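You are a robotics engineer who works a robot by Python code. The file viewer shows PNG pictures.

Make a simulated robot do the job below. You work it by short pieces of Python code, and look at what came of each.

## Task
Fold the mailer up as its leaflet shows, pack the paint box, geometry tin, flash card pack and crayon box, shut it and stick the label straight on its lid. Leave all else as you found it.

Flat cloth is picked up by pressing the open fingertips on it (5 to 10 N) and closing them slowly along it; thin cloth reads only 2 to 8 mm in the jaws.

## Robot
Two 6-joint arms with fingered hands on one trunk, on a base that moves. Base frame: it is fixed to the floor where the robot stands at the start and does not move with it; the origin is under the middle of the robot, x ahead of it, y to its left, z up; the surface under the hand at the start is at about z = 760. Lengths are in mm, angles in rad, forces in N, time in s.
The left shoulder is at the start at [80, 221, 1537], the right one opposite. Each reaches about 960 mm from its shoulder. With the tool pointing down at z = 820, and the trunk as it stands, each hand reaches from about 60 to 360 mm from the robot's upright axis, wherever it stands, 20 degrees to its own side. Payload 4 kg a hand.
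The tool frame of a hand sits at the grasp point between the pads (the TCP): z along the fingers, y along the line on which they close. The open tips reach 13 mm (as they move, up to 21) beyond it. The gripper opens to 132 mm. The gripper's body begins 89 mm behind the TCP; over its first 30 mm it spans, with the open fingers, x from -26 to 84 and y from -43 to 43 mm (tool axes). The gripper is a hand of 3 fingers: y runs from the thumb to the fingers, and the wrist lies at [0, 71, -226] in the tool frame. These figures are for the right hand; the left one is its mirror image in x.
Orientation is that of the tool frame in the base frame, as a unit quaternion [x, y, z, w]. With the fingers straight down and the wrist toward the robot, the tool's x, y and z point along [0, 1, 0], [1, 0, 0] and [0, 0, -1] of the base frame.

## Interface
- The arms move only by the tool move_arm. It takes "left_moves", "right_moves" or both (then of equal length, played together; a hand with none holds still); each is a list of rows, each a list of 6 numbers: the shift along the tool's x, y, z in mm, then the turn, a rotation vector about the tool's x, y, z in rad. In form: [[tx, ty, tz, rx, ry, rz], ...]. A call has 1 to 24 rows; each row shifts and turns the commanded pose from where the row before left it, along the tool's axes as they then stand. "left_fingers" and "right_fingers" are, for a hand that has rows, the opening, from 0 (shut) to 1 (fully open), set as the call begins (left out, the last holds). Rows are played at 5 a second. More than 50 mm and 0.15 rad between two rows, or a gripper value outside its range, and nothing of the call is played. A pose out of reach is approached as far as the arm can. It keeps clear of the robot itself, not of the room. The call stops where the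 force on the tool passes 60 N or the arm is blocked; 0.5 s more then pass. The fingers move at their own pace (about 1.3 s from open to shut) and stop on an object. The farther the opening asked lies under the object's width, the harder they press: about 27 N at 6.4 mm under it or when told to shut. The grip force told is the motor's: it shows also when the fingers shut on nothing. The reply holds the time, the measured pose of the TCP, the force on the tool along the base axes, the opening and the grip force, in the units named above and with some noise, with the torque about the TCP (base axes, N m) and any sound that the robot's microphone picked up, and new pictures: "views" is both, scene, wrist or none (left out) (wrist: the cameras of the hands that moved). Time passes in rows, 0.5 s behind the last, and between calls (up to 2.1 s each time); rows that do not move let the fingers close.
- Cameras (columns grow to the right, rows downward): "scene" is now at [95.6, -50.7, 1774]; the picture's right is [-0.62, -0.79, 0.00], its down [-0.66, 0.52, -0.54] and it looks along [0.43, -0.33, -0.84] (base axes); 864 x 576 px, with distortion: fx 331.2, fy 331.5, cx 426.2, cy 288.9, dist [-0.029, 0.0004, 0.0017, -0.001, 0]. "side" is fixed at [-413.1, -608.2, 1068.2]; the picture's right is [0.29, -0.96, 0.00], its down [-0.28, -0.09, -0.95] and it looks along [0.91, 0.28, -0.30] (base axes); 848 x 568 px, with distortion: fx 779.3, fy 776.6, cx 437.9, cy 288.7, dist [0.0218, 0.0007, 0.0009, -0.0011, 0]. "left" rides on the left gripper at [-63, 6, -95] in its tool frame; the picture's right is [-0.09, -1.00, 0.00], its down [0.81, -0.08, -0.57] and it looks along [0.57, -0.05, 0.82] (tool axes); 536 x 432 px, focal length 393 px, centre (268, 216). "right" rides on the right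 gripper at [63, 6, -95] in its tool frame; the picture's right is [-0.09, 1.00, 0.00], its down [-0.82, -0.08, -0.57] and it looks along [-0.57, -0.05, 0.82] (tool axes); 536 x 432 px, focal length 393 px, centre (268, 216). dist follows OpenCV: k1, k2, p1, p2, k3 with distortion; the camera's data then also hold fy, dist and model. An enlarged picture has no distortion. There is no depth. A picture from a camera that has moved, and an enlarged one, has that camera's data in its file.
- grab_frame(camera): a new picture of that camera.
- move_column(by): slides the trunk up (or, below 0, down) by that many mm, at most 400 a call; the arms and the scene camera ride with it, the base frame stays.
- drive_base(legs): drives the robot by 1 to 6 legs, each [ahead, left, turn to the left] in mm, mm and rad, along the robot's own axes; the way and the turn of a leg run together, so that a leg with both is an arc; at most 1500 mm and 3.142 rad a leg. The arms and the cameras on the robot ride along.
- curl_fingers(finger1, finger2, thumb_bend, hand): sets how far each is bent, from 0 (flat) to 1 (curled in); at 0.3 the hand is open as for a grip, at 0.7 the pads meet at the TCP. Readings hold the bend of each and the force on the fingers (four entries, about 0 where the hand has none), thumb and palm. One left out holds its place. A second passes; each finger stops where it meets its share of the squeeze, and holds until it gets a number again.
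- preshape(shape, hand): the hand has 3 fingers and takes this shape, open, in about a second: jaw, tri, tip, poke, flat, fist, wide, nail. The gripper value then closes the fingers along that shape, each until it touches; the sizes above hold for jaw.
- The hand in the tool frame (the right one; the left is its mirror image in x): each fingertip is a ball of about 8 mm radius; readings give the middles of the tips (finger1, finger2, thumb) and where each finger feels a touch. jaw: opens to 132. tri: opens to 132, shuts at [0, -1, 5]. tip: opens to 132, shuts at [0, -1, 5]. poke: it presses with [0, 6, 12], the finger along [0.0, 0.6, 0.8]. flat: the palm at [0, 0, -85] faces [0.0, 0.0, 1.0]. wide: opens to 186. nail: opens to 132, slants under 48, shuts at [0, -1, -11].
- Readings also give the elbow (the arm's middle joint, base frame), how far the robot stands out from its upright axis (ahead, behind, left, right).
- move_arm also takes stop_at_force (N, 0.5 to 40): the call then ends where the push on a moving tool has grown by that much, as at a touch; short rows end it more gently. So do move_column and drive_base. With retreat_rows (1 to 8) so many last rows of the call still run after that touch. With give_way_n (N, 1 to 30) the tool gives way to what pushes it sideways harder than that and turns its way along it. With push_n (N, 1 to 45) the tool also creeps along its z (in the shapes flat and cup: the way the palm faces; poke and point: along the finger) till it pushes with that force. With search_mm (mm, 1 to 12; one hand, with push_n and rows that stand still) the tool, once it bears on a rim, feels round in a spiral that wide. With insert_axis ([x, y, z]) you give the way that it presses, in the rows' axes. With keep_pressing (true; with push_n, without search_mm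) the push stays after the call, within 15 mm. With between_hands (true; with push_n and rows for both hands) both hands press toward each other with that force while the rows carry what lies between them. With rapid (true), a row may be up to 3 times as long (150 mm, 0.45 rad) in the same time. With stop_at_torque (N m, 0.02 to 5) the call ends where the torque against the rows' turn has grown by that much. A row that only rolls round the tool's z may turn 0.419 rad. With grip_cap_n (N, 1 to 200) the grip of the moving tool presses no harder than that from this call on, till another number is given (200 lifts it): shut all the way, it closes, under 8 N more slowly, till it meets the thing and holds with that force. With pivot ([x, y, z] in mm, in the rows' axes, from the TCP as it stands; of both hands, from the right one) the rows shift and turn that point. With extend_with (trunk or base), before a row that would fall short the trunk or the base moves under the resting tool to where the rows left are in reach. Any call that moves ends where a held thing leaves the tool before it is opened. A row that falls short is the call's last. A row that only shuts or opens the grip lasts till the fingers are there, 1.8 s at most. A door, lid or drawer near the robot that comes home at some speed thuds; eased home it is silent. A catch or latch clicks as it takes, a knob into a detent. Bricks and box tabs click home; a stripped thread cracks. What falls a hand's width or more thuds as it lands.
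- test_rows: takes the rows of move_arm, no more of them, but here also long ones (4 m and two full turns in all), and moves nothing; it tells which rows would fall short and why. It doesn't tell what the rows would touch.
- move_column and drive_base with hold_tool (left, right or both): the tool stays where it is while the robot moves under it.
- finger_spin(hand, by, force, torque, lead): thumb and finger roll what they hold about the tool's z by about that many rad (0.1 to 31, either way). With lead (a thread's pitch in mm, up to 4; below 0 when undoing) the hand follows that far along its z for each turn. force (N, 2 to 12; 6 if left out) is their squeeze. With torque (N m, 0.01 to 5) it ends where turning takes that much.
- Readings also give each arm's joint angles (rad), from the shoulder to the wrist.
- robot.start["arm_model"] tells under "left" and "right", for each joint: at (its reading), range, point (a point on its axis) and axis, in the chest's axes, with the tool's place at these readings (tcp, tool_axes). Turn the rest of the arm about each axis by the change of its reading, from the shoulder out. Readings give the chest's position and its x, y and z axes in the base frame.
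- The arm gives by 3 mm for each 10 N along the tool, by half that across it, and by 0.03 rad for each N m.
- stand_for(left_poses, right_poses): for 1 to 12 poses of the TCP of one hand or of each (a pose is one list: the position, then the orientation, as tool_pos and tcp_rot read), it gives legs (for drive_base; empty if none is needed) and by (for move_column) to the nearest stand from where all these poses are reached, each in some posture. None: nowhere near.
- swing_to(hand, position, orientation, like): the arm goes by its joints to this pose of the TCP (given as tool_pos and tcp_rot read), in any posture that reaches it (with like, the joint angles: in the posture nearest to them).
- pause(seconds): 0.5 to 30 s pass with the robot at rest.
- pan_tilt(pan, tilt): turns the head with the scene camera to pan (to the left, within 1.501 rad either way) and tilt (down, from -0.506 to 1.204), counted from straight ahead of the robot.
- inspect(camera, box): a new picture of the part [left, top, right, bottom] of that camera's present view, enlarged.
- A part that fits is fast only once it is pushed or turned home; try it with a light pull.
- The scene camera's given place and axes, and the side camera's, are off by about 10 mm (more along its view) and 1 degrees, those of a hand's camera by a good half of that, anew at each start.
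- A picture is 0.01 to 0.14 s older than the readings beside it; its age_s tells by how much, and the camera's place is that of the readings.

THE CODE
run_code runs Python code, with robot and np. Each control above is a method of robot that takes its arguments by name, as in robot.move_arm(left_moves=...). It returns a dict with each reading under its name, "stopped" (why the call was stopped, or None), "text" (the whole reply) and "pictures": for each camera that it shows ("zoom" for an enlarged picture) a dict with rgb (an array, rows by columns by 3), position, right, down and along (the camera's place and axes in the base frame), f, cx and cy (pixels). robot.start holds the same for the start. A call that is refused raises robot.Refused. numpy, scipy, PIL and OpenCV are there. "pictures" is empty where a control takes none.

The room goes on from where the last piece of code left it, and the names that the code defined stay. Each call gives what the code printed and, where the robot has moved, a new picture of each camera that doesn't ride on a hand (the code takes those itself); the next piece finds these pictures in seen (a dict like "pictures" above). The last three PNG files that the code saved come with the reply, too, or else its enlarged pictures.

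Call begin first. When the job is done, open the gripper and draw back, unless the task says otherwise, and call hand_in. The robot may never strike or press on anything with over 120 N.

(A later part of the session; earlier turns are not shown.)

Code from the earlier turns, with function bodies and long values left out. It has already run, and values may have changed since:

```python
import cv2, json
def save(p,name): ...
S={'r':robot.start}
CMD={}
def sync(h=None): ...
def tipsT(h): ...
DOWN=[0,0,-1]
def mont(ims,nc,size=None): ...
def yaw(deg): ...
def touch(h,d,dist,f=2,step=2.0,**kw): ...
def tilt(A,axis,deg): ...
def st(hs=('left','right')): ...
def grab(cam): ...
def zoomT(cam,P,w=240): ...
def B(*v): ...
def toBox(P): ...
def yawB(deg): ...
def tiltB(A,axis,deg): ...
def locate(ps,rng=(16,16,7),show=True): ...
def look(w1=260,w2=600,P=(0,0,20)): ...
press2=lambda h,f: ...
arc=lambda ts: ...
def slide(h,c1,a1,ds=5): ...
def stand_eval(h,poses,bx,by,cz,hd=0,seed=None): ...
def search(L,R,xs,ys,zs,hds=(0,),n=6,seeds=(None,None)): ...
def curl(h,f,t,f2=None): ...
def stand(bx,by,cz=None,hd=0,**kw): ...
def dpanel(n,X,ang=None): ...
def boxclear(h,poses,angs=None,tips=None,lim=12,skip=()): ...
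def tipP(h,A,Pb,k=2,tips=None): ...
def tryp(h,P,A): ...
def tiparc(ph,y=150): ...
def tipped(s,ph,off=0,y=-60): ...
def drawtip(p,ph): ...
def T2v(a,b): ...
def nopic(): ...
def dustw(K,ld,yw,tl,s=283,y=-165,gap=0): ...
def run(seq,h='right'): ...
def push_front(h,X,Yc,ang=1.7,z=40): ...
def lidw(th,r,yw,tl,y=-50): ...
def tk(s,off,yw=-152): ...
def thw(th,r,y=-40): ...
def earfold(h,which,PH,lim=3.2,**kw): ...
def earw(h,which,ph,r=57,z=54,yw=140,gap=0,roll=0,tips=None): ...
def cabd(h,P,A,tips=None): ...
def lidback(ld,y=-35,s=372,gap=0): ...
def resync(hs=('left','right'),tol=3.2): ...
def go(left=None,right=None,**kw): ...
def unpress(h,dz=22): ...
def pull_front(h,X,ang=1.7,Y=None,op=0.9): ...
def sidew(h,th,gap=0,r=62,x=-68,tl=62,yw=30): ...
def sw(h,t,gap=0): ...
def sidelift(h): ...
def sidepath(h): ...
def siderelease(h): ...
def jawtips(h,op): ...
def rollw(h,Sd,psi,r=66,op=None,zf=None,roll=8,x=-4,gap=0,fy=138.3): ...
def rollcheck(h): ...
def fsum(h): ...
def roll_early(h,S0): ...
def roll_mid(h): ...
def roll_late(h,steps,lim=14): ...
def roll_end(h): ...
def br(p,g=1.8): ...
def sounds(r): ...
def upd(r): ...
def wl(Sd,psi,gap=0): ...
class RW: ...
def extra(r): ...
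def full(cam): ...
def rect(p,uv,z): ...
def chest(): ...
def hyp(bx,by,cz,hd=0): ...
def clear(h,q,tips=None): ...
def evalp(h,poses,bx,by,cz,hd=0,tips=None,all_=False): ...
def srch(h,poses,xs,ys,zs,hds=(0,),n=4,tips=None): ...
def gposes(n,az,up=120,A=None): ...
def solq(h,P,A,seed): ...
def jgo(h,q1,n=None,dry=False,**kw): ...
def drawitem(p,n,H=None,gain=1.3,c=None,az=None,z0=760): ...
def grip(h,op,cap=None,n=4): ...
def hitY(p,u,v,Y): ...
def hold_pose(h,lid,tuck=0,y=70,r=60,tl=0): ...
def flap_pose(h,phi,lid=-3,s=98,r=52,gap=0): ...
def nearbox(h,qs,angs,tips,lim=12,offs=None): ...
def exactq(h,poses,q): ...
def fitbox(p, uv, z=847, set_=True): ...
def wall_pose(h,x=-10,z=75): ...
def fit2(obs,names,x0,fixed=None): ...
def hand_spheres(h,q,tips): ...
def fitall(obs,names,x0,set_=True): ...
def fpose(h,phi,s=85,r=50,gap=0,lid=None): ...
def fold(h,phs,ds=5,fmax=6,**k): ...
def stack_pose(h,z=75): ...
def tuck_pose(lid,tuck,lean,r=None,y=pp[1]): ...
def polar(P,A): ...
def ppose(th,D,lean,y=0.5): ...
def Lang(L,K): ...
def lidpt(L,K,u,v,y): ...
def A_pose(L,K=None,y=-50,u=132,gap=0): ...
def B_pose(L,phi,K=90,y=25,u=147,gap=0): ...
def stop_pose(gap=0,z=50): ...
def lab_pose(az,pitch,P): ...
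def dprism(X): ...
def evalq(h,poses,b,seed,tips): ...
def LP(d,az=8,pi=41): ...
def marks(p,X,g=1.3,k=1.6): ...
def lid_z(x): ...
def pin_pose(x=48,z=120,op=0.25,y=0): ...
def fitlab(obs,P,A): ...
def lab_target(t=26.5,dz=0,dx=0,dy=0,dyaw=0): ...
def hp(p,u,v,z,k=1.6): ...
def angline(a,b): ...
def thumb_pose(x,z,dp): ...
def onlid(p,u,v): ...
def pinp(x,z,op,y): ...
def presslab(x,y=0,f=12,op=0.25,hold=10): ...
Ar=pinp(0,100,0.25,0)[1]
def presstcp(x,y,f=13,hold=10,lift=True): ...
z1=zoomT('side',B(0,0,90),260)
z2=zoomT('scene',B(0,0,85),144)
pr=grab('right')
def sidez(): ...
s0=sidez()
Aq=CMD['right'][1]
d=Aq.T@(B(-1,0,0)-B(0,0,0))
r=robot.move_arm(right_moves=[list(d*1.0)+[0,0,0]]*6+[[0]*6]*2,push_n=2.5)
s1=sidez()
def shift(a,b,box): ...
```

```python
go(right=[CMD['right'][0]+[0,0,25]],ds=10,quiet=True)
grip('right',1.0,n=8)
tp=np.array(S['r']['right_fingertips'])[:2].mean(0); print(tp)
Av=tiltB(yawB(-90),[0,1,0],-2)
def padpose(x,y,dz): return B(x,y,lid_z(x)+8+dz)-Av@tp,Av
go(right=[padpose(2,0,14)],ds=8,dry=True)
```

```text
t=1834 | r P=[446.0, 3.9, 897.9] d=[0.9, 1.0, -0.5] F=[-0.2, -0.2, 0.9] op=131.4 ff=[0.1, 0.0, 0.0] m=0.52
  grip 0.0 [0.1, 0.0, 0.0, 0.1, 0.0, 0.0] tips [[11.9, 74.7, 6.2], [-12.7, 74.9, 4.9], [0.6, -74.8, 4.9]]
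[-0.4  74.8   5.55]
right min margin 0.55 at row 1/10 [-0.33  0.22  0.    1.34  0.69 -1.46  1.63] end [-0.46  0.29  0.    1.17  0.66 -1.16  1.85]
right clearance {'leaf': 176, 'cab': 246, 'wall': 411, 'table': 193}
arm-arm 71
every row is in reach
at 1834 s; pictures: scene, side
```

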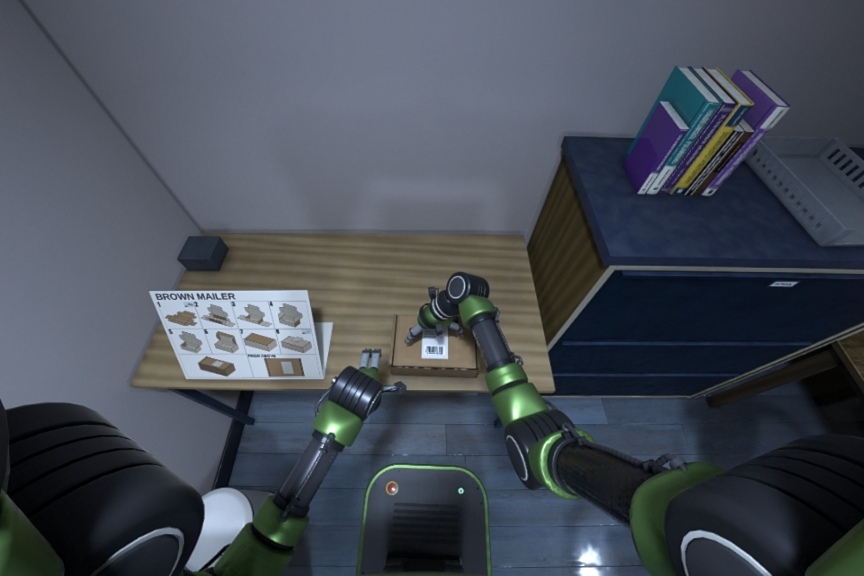

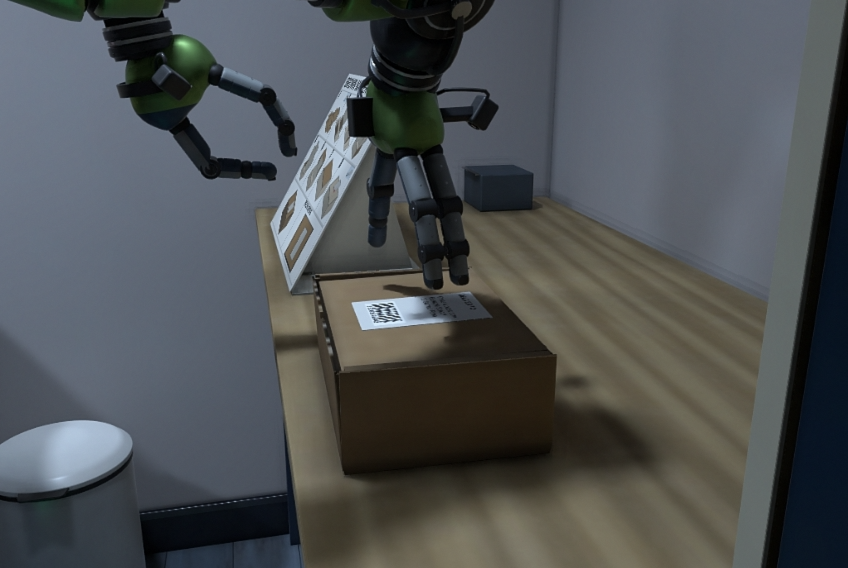

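```python
go(right=[padpose(2,0,35),padpose(2,0,14)],ds=8)
s0=sidez()
touch('right',DOWN,22,1.5,1.5,quiet=True)
r=robot.move_arm(right_moves=[[0]*6]*8,push_n=2.5); upd(r); st(['right']); print(r['right_mean force'],np.round([toBox(t) for t in tipsT('right')],1).tolist())
sm=sidez()
d=Av.T@(B(-1,0,0)-B(0,0,0)); d[2]=0
r=robot.move_arm(right_moves=[list(d*1.0)+[0,0,0]]*6,push_n=2.5); upd(r); st(['right']); print(np.round([toBox(t) for t in tipsT('right')],1).tolist())
sn=sidez()
sync('right'); unpress('right',16)
s1=sidez()
print('label',shift(s0,s1,(150,140,290,270)),'box corner',shift(s0,s1,(80,330,200,440)))
save(mont([s0,sm,sn,s1],2),'a.png')
```

```text
t=1838 | r P=[453.4, 76.2, 870.3] d=[1.0, 0.3, -0.4] F=[0.9, -0.0, -0.3] op=131.4 ff=[0.0, 0.1, 0.0] m=0.85
  !! time_s: 1840.4 []
t=1842 | r P=[453.4, 75.9, 856.5] d=[0.3, -1.1, 0.1] F=[-0.4, 0.3, 2.1] op=131.5 ff=[0.9, 1.1, 0.1] m=0.88
[0.4, 0.22, 1.96] [[15.2, 0.3, 91.6], [-9.3, -0.2, 91.1], [4.0, 149.5, 91.7]]
t=1844 | r P=[448.0, 76.0, 856.0] d=[-5.1, -0.9, -0.4] F=[1.4, 0.5, 2.9] op=131.2 ff=[1.0, 1.5, 0.1] m=0.88
[[10.7, 2.2, 90.9], [-14.6, -0.1, 90.6], [-1.6, 149.7, 91.2]]
label [-0.06  0.51] box corner [-0.06 -0.04]
at 1845 s; pictures: scene, side, a.png
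```

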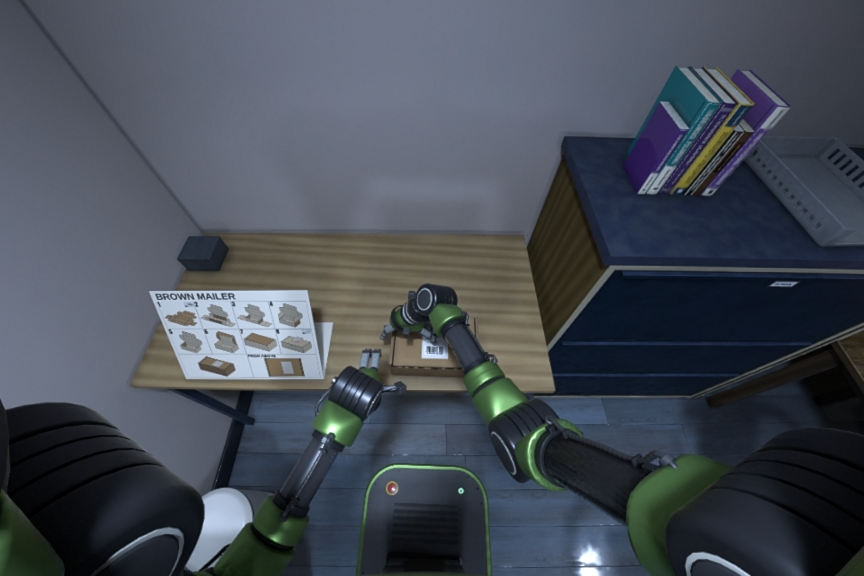

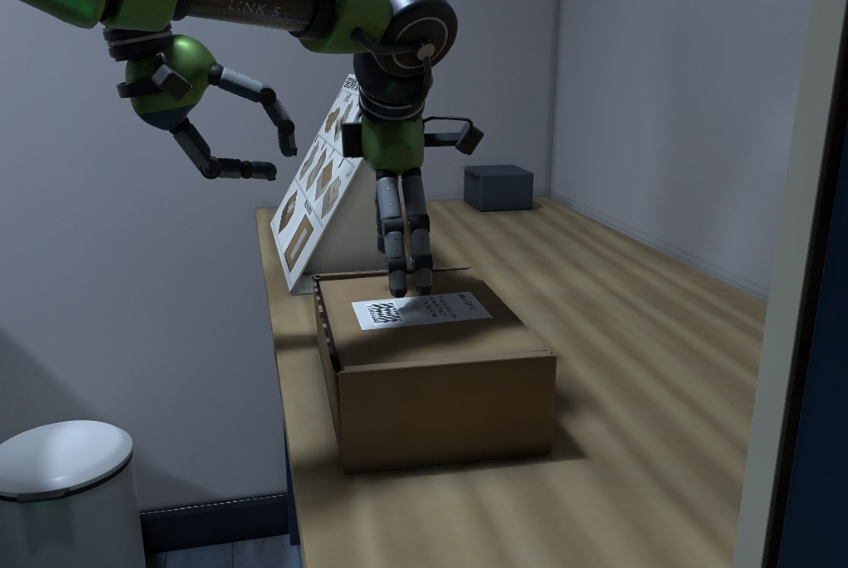

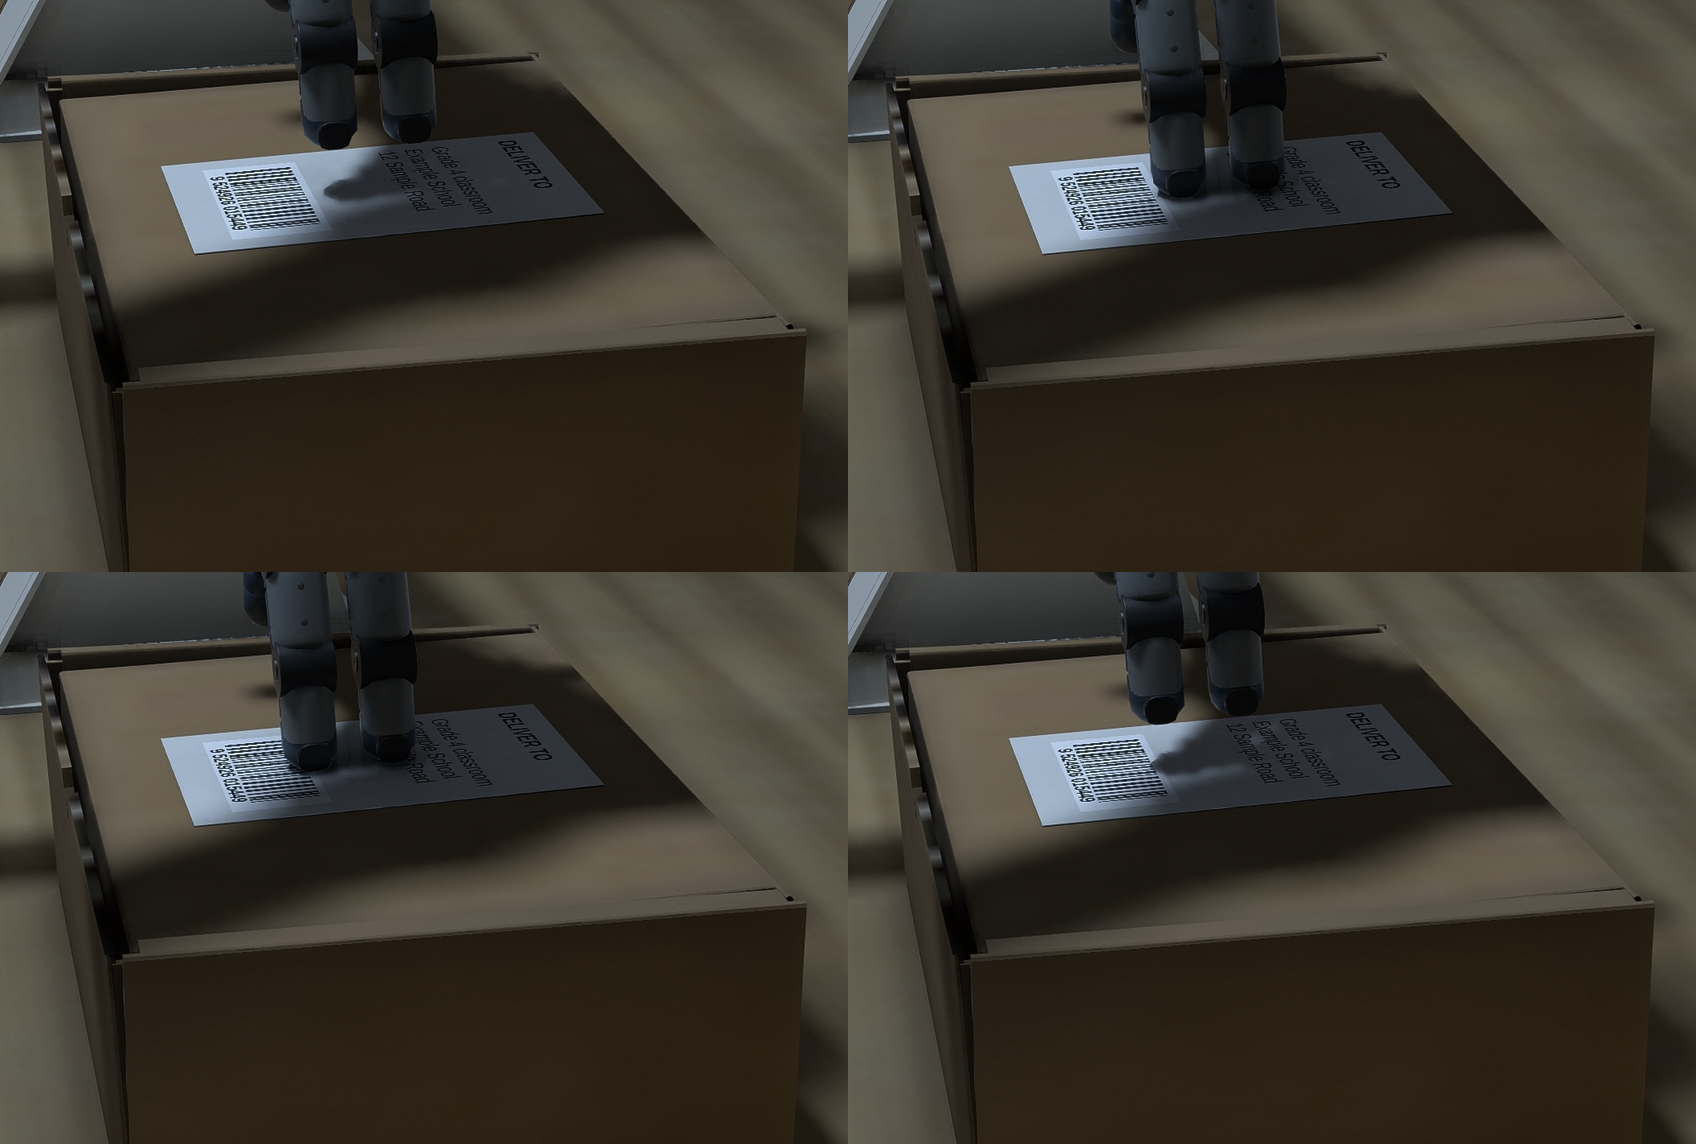

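```python
Av2=tiltB(Av,[1,0,0],-14)
def padpose2(x,y,dz): return B(x,y,lid_z(x)+8+dz)-Av2@tp,Av2
Wp=[padpose(2,12,45),padpose2(2,12,45),padpose2(2,12,12)]
P_,A_=Wp[-1]; print('thumb',toBox(P_+A_@np.array([0,-75,5])).round(1))
go(right=Wp,ds=8,dry=True)
```

```text
thumb [  2.4 157.5  67.5]
right min margin 0.79 at row 7/13 [-0.55  0.35  0.    1.16  0.46 -1.22  2.02] end [-0.58  0.42  0.    0.95  0.4  -1.11  2.01]
right clearance {'leaf': 162, 'cab': 297, 'wall': 410, 'table': 165}
arm-arm 41
every row is in reach
at 1845 s; pictures: scene, side
```

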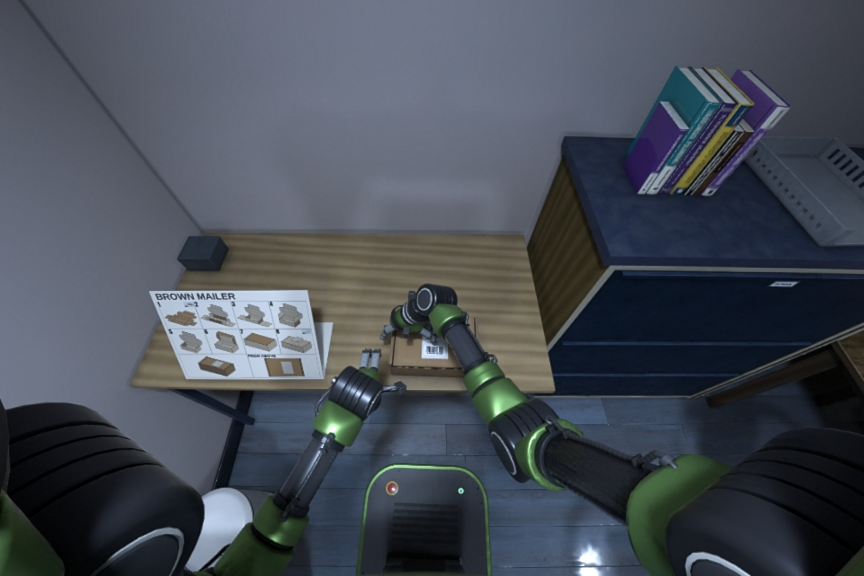

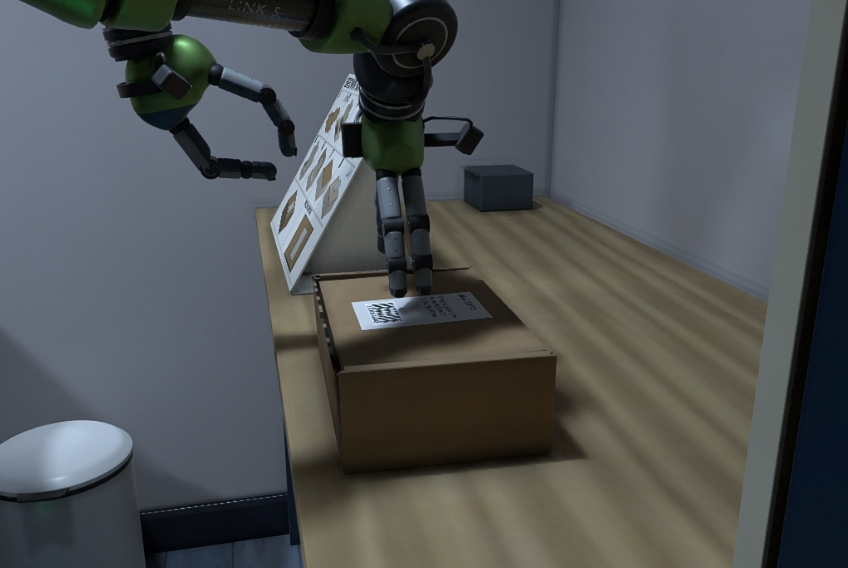

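```python
go(right=[padpose(2,8,45),padpose2(2,8,45),padpose2(2,8,12)],ds=8)
s0=sidez()
touch('right',DOWN,20,1.5,1.5,quiet=True)
r=robot.move_arm(right_moves=[[0]*6]*8,push_n=4); upd(r); st(['right']); print(r['right_mean force'],np.round([toBox(t) for t in tipsT('right')],1).tolist())
sm=sidez()
d=Av2.T@(B(-1,0,0)-B(0,0,0)); d[2]=0
r=robot.move_arm(right_moves=[list(d*1.0)+[0,0,0]]*5+[[0]*6]*3,push_n=4); upd(r); st(['right']); print(r['right_mean force'],np.round([toBox(t) for t in tipsT('right')],1).tolist())
sn=sidez()
sync('right'); unpress('right',16)
s1=sidez()
print('label',shift(s0,s1,(150,140,278,268)),'box corner',shift(s0,s1,(80,320,208,448)))
save(mont([s0,sm,sn,s1],2),'a.png')
```

```text
t=1849 | r P=[451.6, 83.9, 849.6] d=[-0.8, 0.8, -0.9] F=[0.7, -0.3, 0.1] op=131.8 ff=[0.0, 0.0, 0.0] m=0.88
  !! time_s: 1851.4 []
t=1853 | r P=[453.3, 81.4, 835.8] d=[-0.1, 0.3, -2.8] F=[0.3, 0.2, 4.8] op=131.8 ff=[1.8, 2.3, 0.0] m=0.87
[0.55, 0.63, 3.02] [[14.7, 6.3, 90.6], [-9.2, 6.5, 89.7], [3.9, 151.3, 51.9]]
t=1855 | r P=[449.4, 82.4, 837.2] d=[-4.0, 1.3, -1.4] F=[1.5, 0.3, 5.1] op=131.6 ff=[1.6, 3.3, 0.1] m=0.89
[0.71, -1.27, 4.07] [[11.0, 8.1, 91.8], [-12.5, 7.8, 89.7], [-0.0, 152.3, 53.3]]
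label [-0.11  0.03] box corner [-0.07  0.02]
at 1857 s; pictures: scene, side, a.png
```

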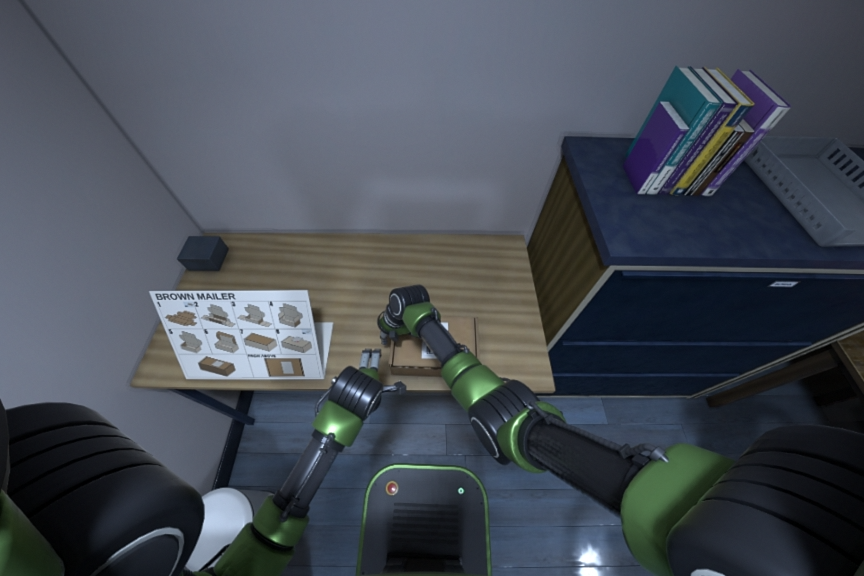

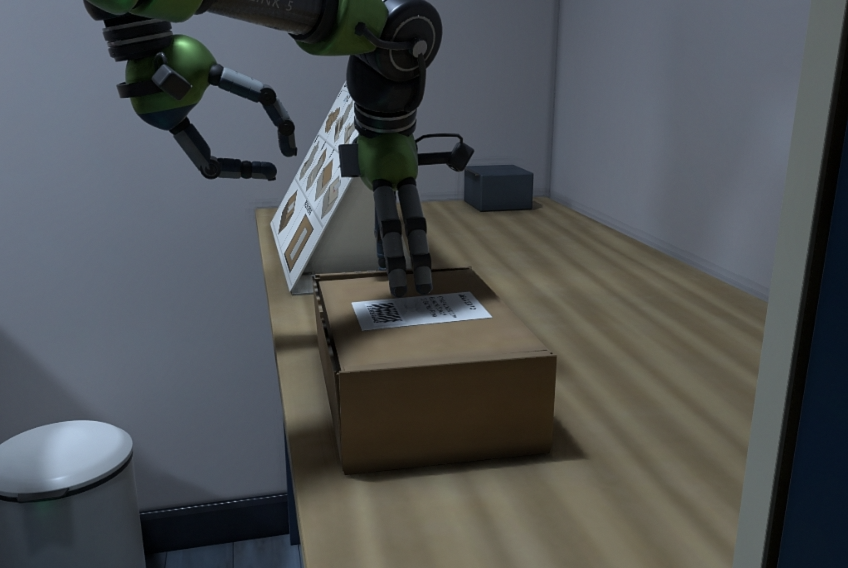

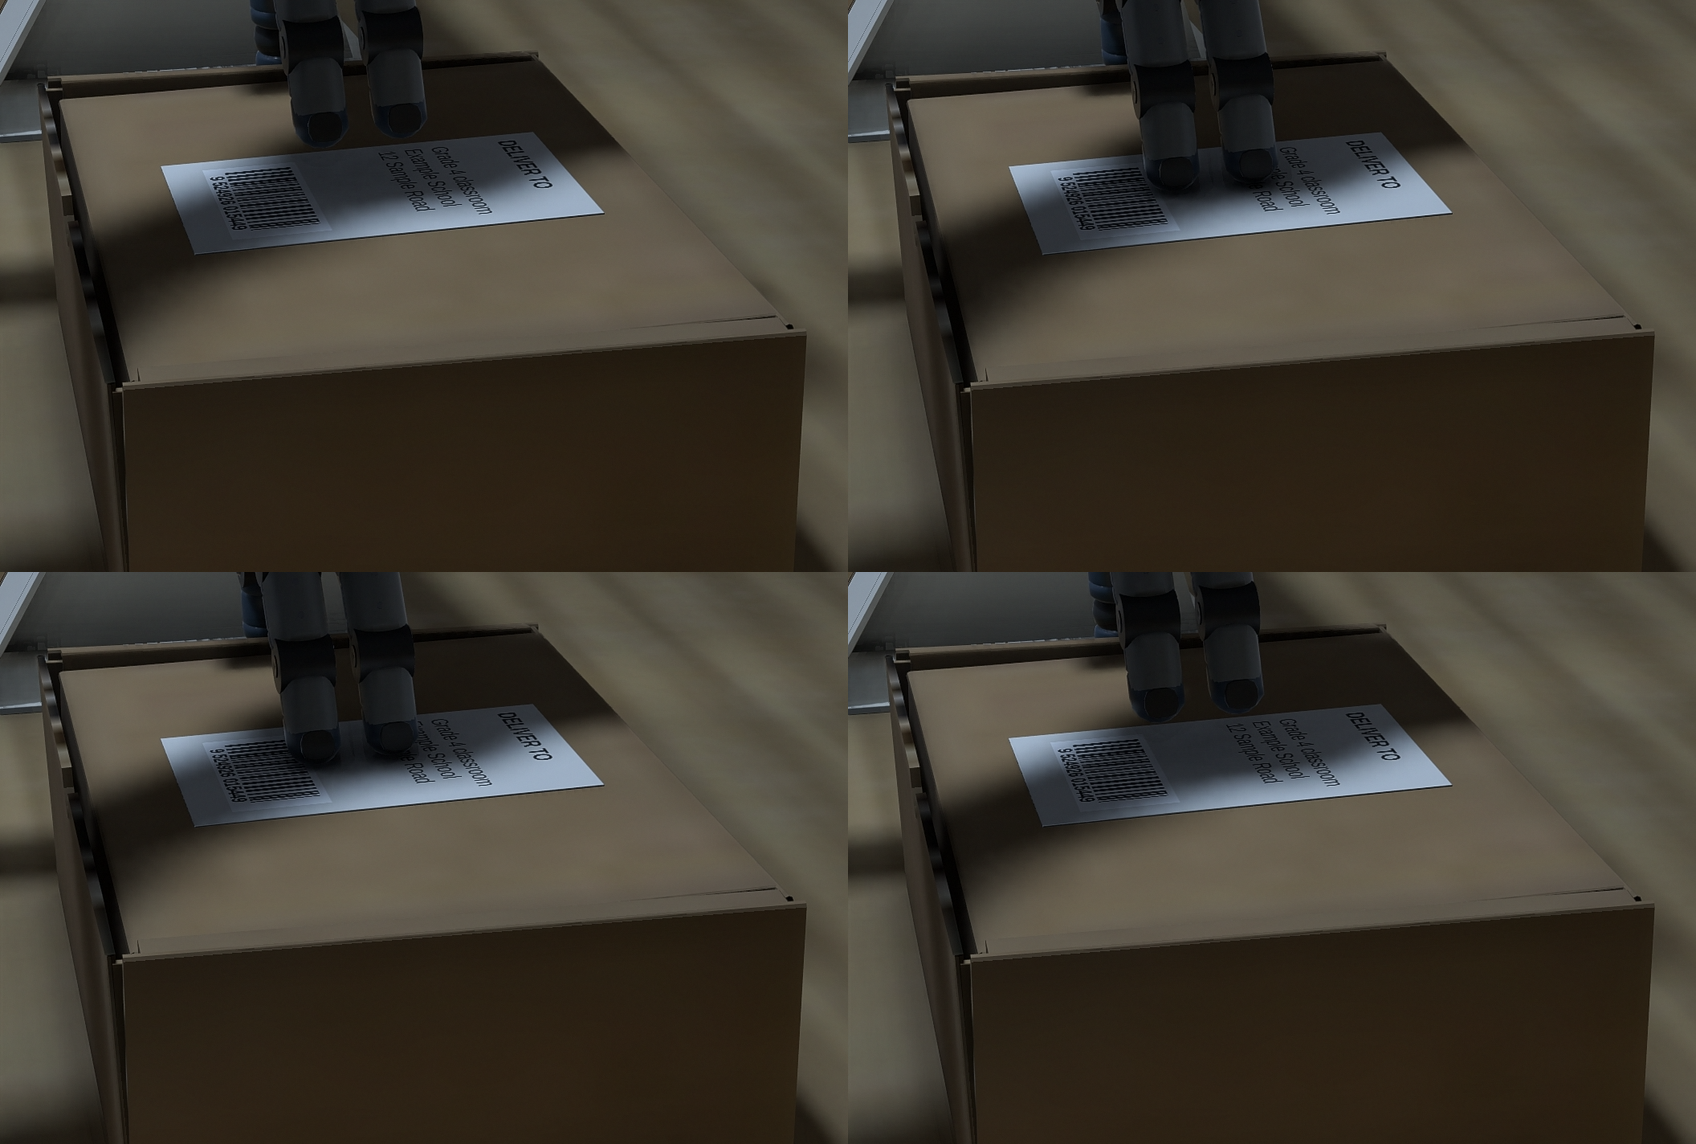

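```python
Av3=tiltB(tiltB(yawB(-90),[0,1,0],-12),[1,0,0],-6)
t2=np.array(S['r']['right_fingertips'])[1]
def onepose(x,y,dz): return B(x,y,lid_z(x)+8+dz)-Av3@t2,Av3
Wp=[padpose2(2,8,50),onepose(68,2,50),onepose(68,2,10)]
P_,A_=Wp[-1]; print('tips',[toBox(P_+A_@np.array(t)).round(1) for t in S['r']['right_fingertips']])
go(right=Wp,ds=8)
s0=sidez()
touch('right',DOWN,18,1.5,1.5,quiet=True)
r=robot.move_arm(right_moves=[[0]*6]*6,push_n=2.5); upd(r); st(['right']); print(r['right_mean force'],np.round([toBox(t) for t in tipsT('right')],1).tolist())
sm=sidez()
d=Av3.T@(B(-1,0,-0.035)-B(0,0,0))
r=robot.move_arm(right_moves=[list(d*1.0)+[0,0,0]]*10,push_n=2.5); upd(r); st(['right']); print(np.round([toBox(t) for t in tipsT('right')],1).tolist())
sn=sidez()
print('label',shift(s0,sn,(150,140,278,268)),'box corner',shift(s0,sn,(80,320,208,448)))
save(mont([s0,sm,sn],2),'a.png')
```

```text
tips [array([ 91.1,   2.5, 109.3]), array([ 68. ,   2. , 103.5]), array([ 80.4, 149.4,  91.5])]
t=1861 | r P=[527.0, 75.4, 863.0] d=[-1.9, -1.4, -0.9] F=[0.2, 0.8, -0.5] op=131.7 ff=[0.1, 0.1, 0.0] m=0.90
  !! time_s: 1864.0 []
t=1865 | r P=[528.3, 77.9, 851.3] d=[1.0, 0.7, -0.7] F=[0.5, -0.1, 3.6] op=131.7 ff=[0.1, 2.4, 0.0] m=0.83
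[0.3, 0.76, 1.25] [[90.1, 3.7, 96.9], [67.6, 1.4, 92.9], [80.1, 150.6, 78.6]]
t=1868 | r P=[519.7, 77.0, 849.5] d=[-7.7, -0.2, -2.5] F=[1.3, 0.1, 3.3] op=131.7 ff=[0.0, 4.4, 0.0] m=0.87
[[81.9, 2.8, 95.4], [59.2, -0.4, 90.9], [71.0, 149.6, 76.5]]
label [-0.33 -0.09] box corner [ 0.02 -0.02]
at 1868 s; pictures: scene, side, a.png
```

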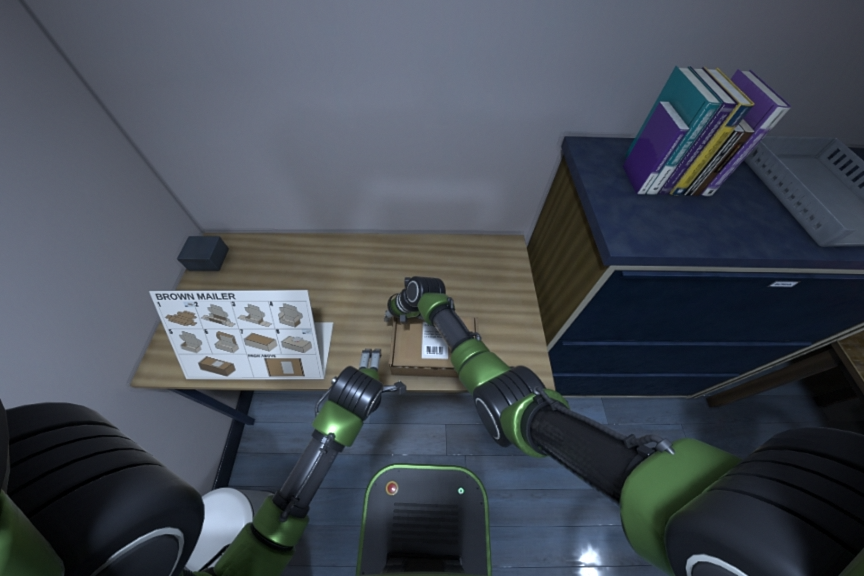

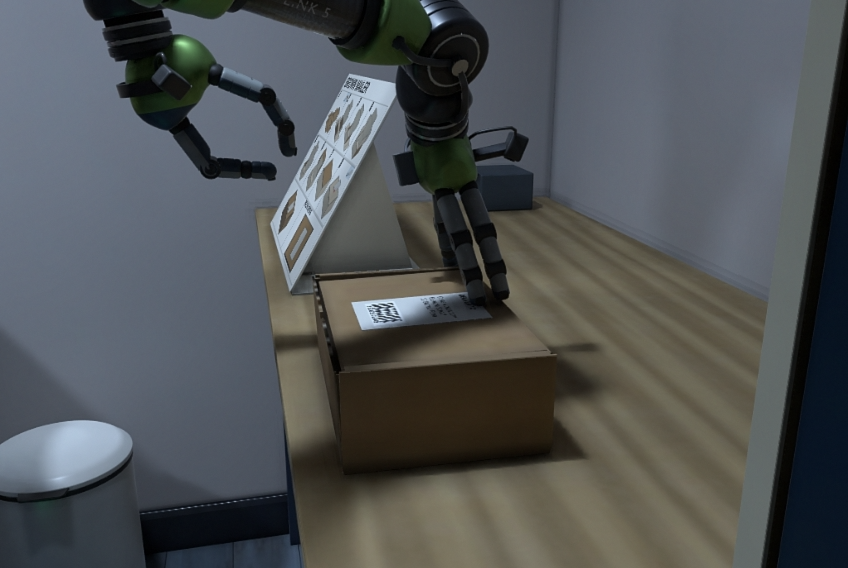

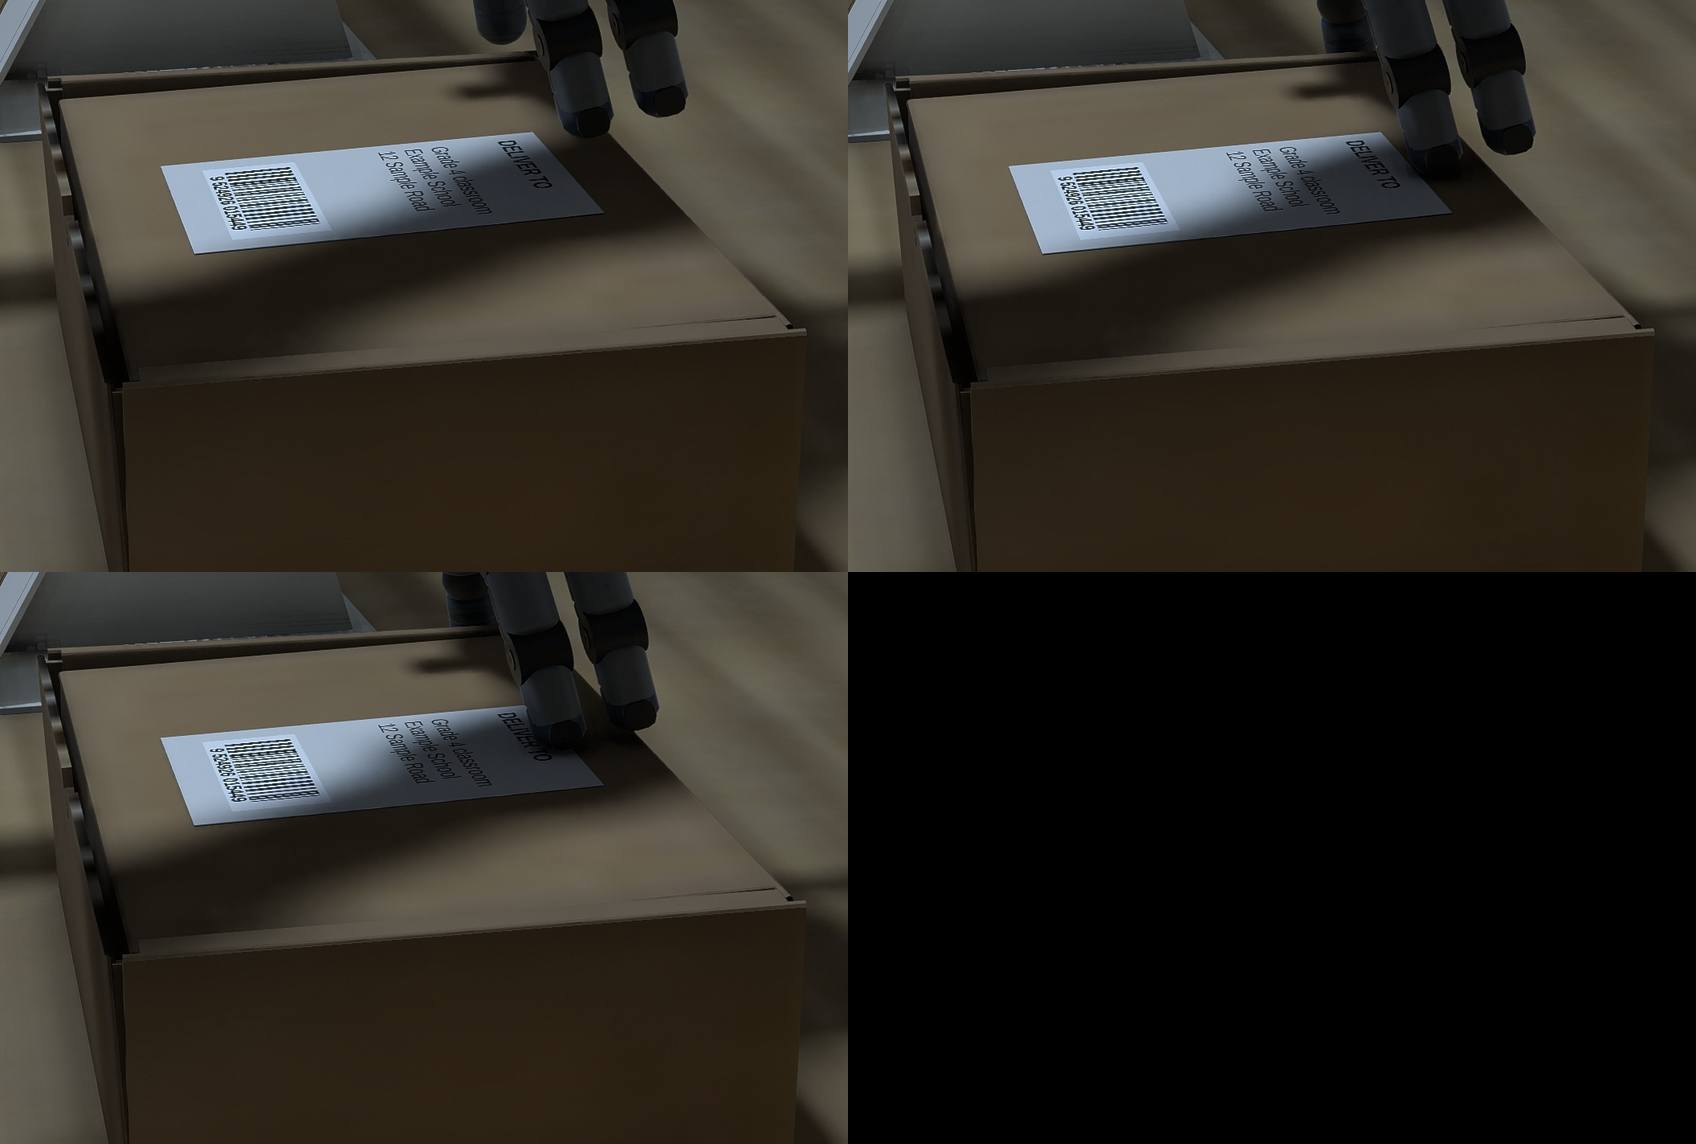

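```python
r=robot.move_arm(right_moves=[list(d*1.0)+[0,0,0]]*6,push_n=2.5); upd(r); st(['right']); print(np.round([toBox(t) for t in tipsT('right')],1).tolist())
sm=sidez(); sh=shift(s0,sm,(150,140,278,268)); print('label',sh,'box corner',shift(s0,sm,(80,320,208,448)))
if abs(sh[0])<2:
    r=robot.move_arm(right_moves=[list(d*4.2)+[0,0,0]]*23,push_n=5); upd(r); st(['right']); print(r['stopped'],np.round([toBox(t) for t in tipsT('right')],1).tolist())
sn=sidez()
sync('right'); unpress('right',25)
s1=sidez()
print('label',shift(s0,s1,(440,110,632,238)),'box corner',shift(s0,s1,(80,320,208,448)))
save(mont([s0,sm,sn,s1],2),'a.png')
```

```text
t=1870 | r P=[514.0, 76.6, 850.9] d=[-13.4, -0.6, -1.1] F=[1.1, 0.3, 2.8] op=131.7 ff=[0.0, 3.4, 0.0] m=0.90
[[76.2, 2.5, 96.8], [53.2, 0.2, 90.5], [65.3, 149.3, 77.9]]
label [-0.35 -0.05] box corner [-0.03 -0.06]
t=1875 | r P=[418.9, 76.4, 846.5] d=[-108.5, -0.9, -5.5] F=[2.8, 0.5, 9.1] op=131.3 ff=[0.0, 8.7, 0.0] m=1.01
None [[-18.6, 2.4, 93.2], [-41.5, 1.8, 88.0], [-30.0, 148.9, 72.7]]
label [-0.59  0.04] box corner [-0.24 -0.41]
at 1877 s; pictures: scene, side, a.png
```

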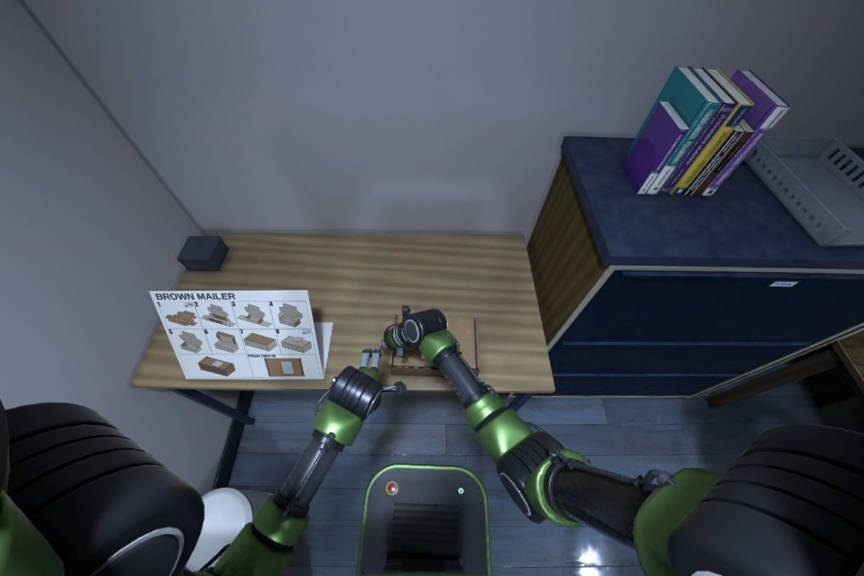

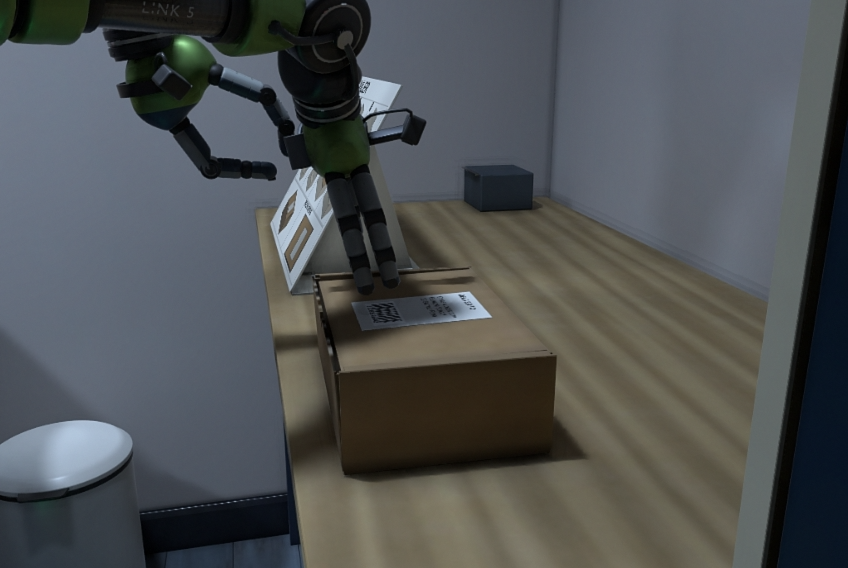

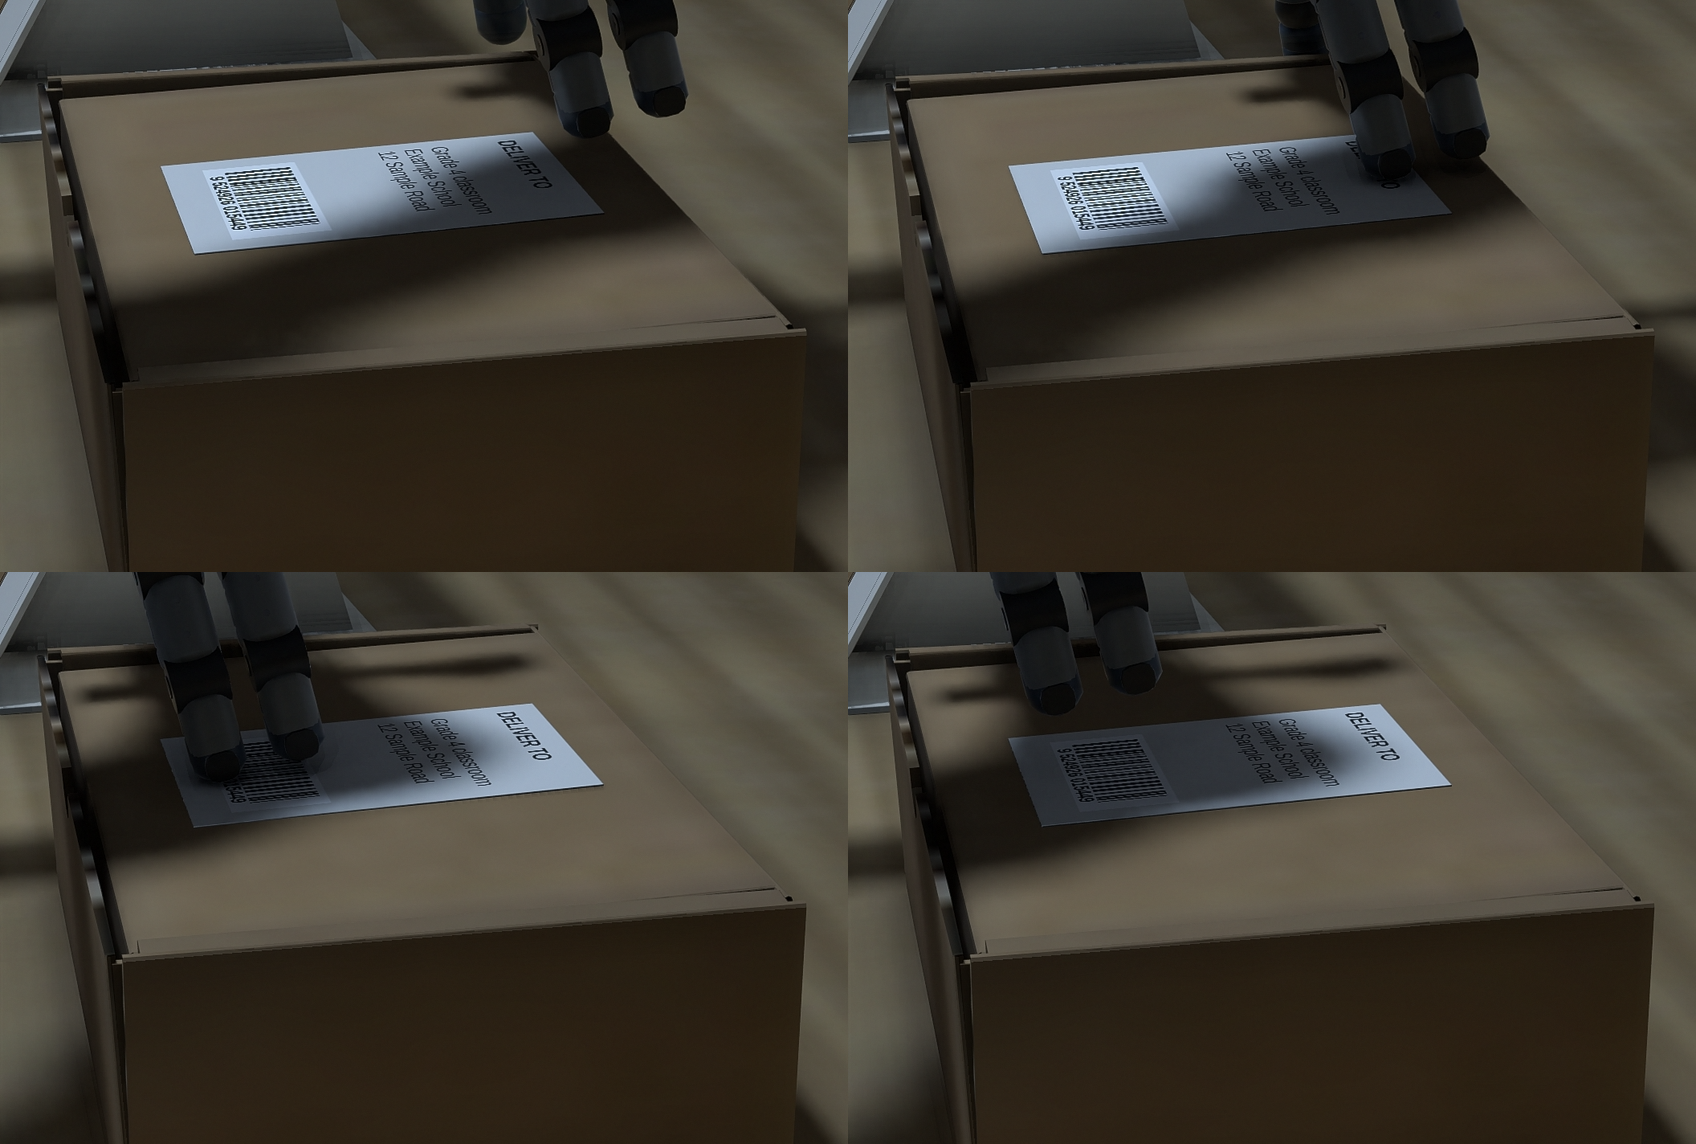

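```python
st(); print(S['r']['text'].split('\n')[-1])
P,Aq=CMD['right']
Wr=[(P+[25,-30,40],Aq),(np.array([440,-100,970.]),tilt(yaw(-100),[0,1,0],-10)),(np.array([420,-215,1030.]),tilt(yaw(-105),[0,1,0],-15))]
go(right=Wr,ds=15,dry=True)
```

```text
t=1877 | l P=[336.5, 152.9, 965.4] d=[2.7, 0.3, 0.3] F=[-0.1, 0.6, 0.1] op=15.1 ff=[0.0, 0.1, 0.0] m=0.43 | r P=[416.0, 74.0, 869.0] d=[0.0, 0.0, 0.0] F=[-0.8, -0.5, -0.1] op=131.3 ff=[0.0, 0.0, 0.1] m=0.95
stops so far: 1
right min margin 0.36 at row 24/24 [ 0.22 -0.08  0.    2.06  0.76 -1.65  1.71] end [ 0.22 -0.08  0.    2.06  0.76 -1.65  1.71]
right clearance {'leaf': 183, 'cab': 88, 'wall': 442, 'table': 196}
arm-arm 30
every row is in reach
at 1877 s; pictures: scene, side
```

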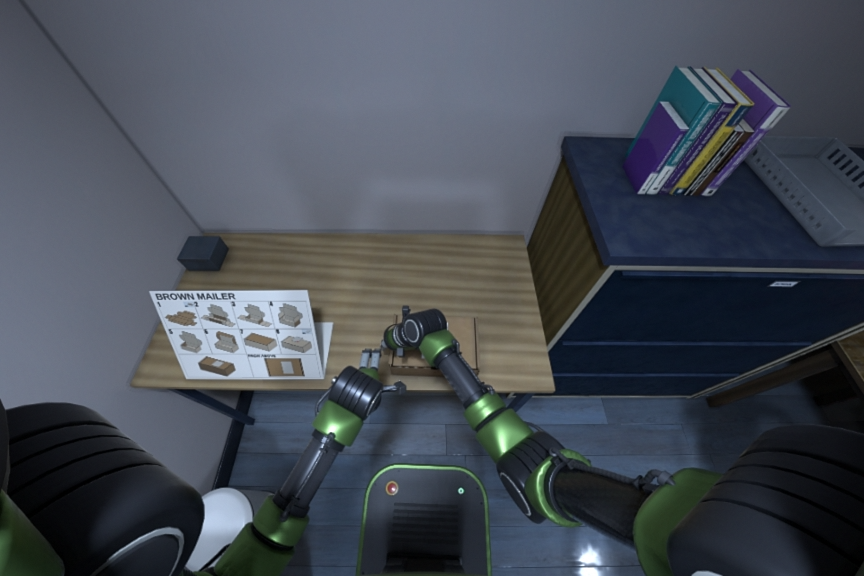

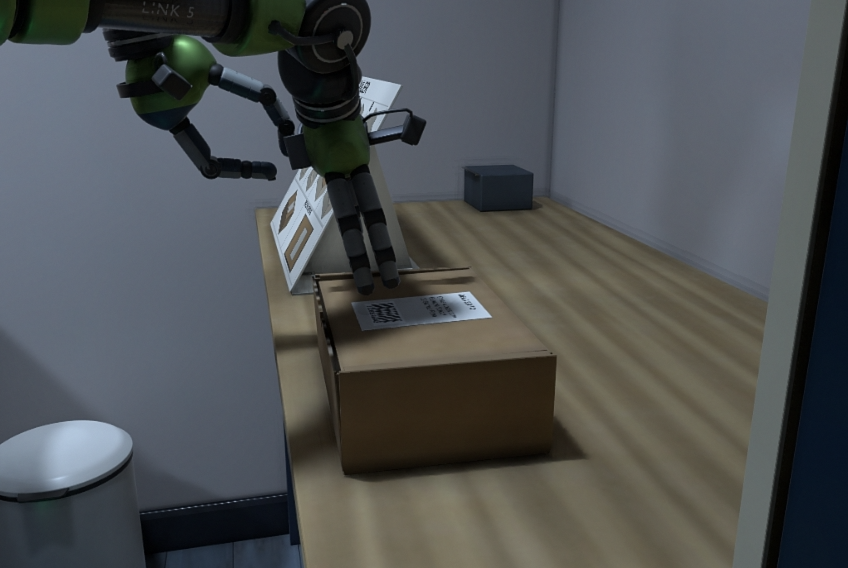

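```python
go(right=[(P+[15,0,30],Aq),(P+[30,-30,55],Aq)]+Wr[1:],ds=15)
grip('left',1.0,n=8)
upd(robot.pause(seconds=4)); st()
z2=zoomT('scene',B(0,0,85),144); z1=zoomT('side',B(0,0,50),360)
save(z2,'a.png'); save(z1,'b.png')
```

```text
t=1883 | r P=[421.7, -213.1, 1030.4] d=[1.7, 1.9, 0.4] F=[0.3, -0.4, -0.1] op=131.3 ff=[0.0, 0.1, 0.1] m=0.36
t=1886 | l P=[336.4, 152.4, 965.4] d=[2.7, -0.2, 0.3] F=[-1.1, 0.3, -0.5] op=130.8 ff=[0.0, 0.0, 0.0] m=0.44
  grip 0.0 [0.0, 0.0, 0.0, 0.0, 0.0, 0.0] tips [[-11.6, 73.7, 4.8], [11.9, 74.0, 4.9], [-0.2, -74.9, 3.6]]
t=1890 | l P=[336.4, 152.4, 965.4] d=[2.7, -0.2, 0.3] F=[-0.0, 0.1, 0.5] op=130.8 ff=[0.1, 0.0, 0.0] m=0.44 | r P=[421.8, -213.1, 1030.5] d=[1.8, 1.9, 0.5] F=[-0.2, -0.5, -0.3] op=131.3 ff=[0.1, 0.0, 0.1] m=0.36
at 1890 s; pictures: scene, side, a.png, b.png
```

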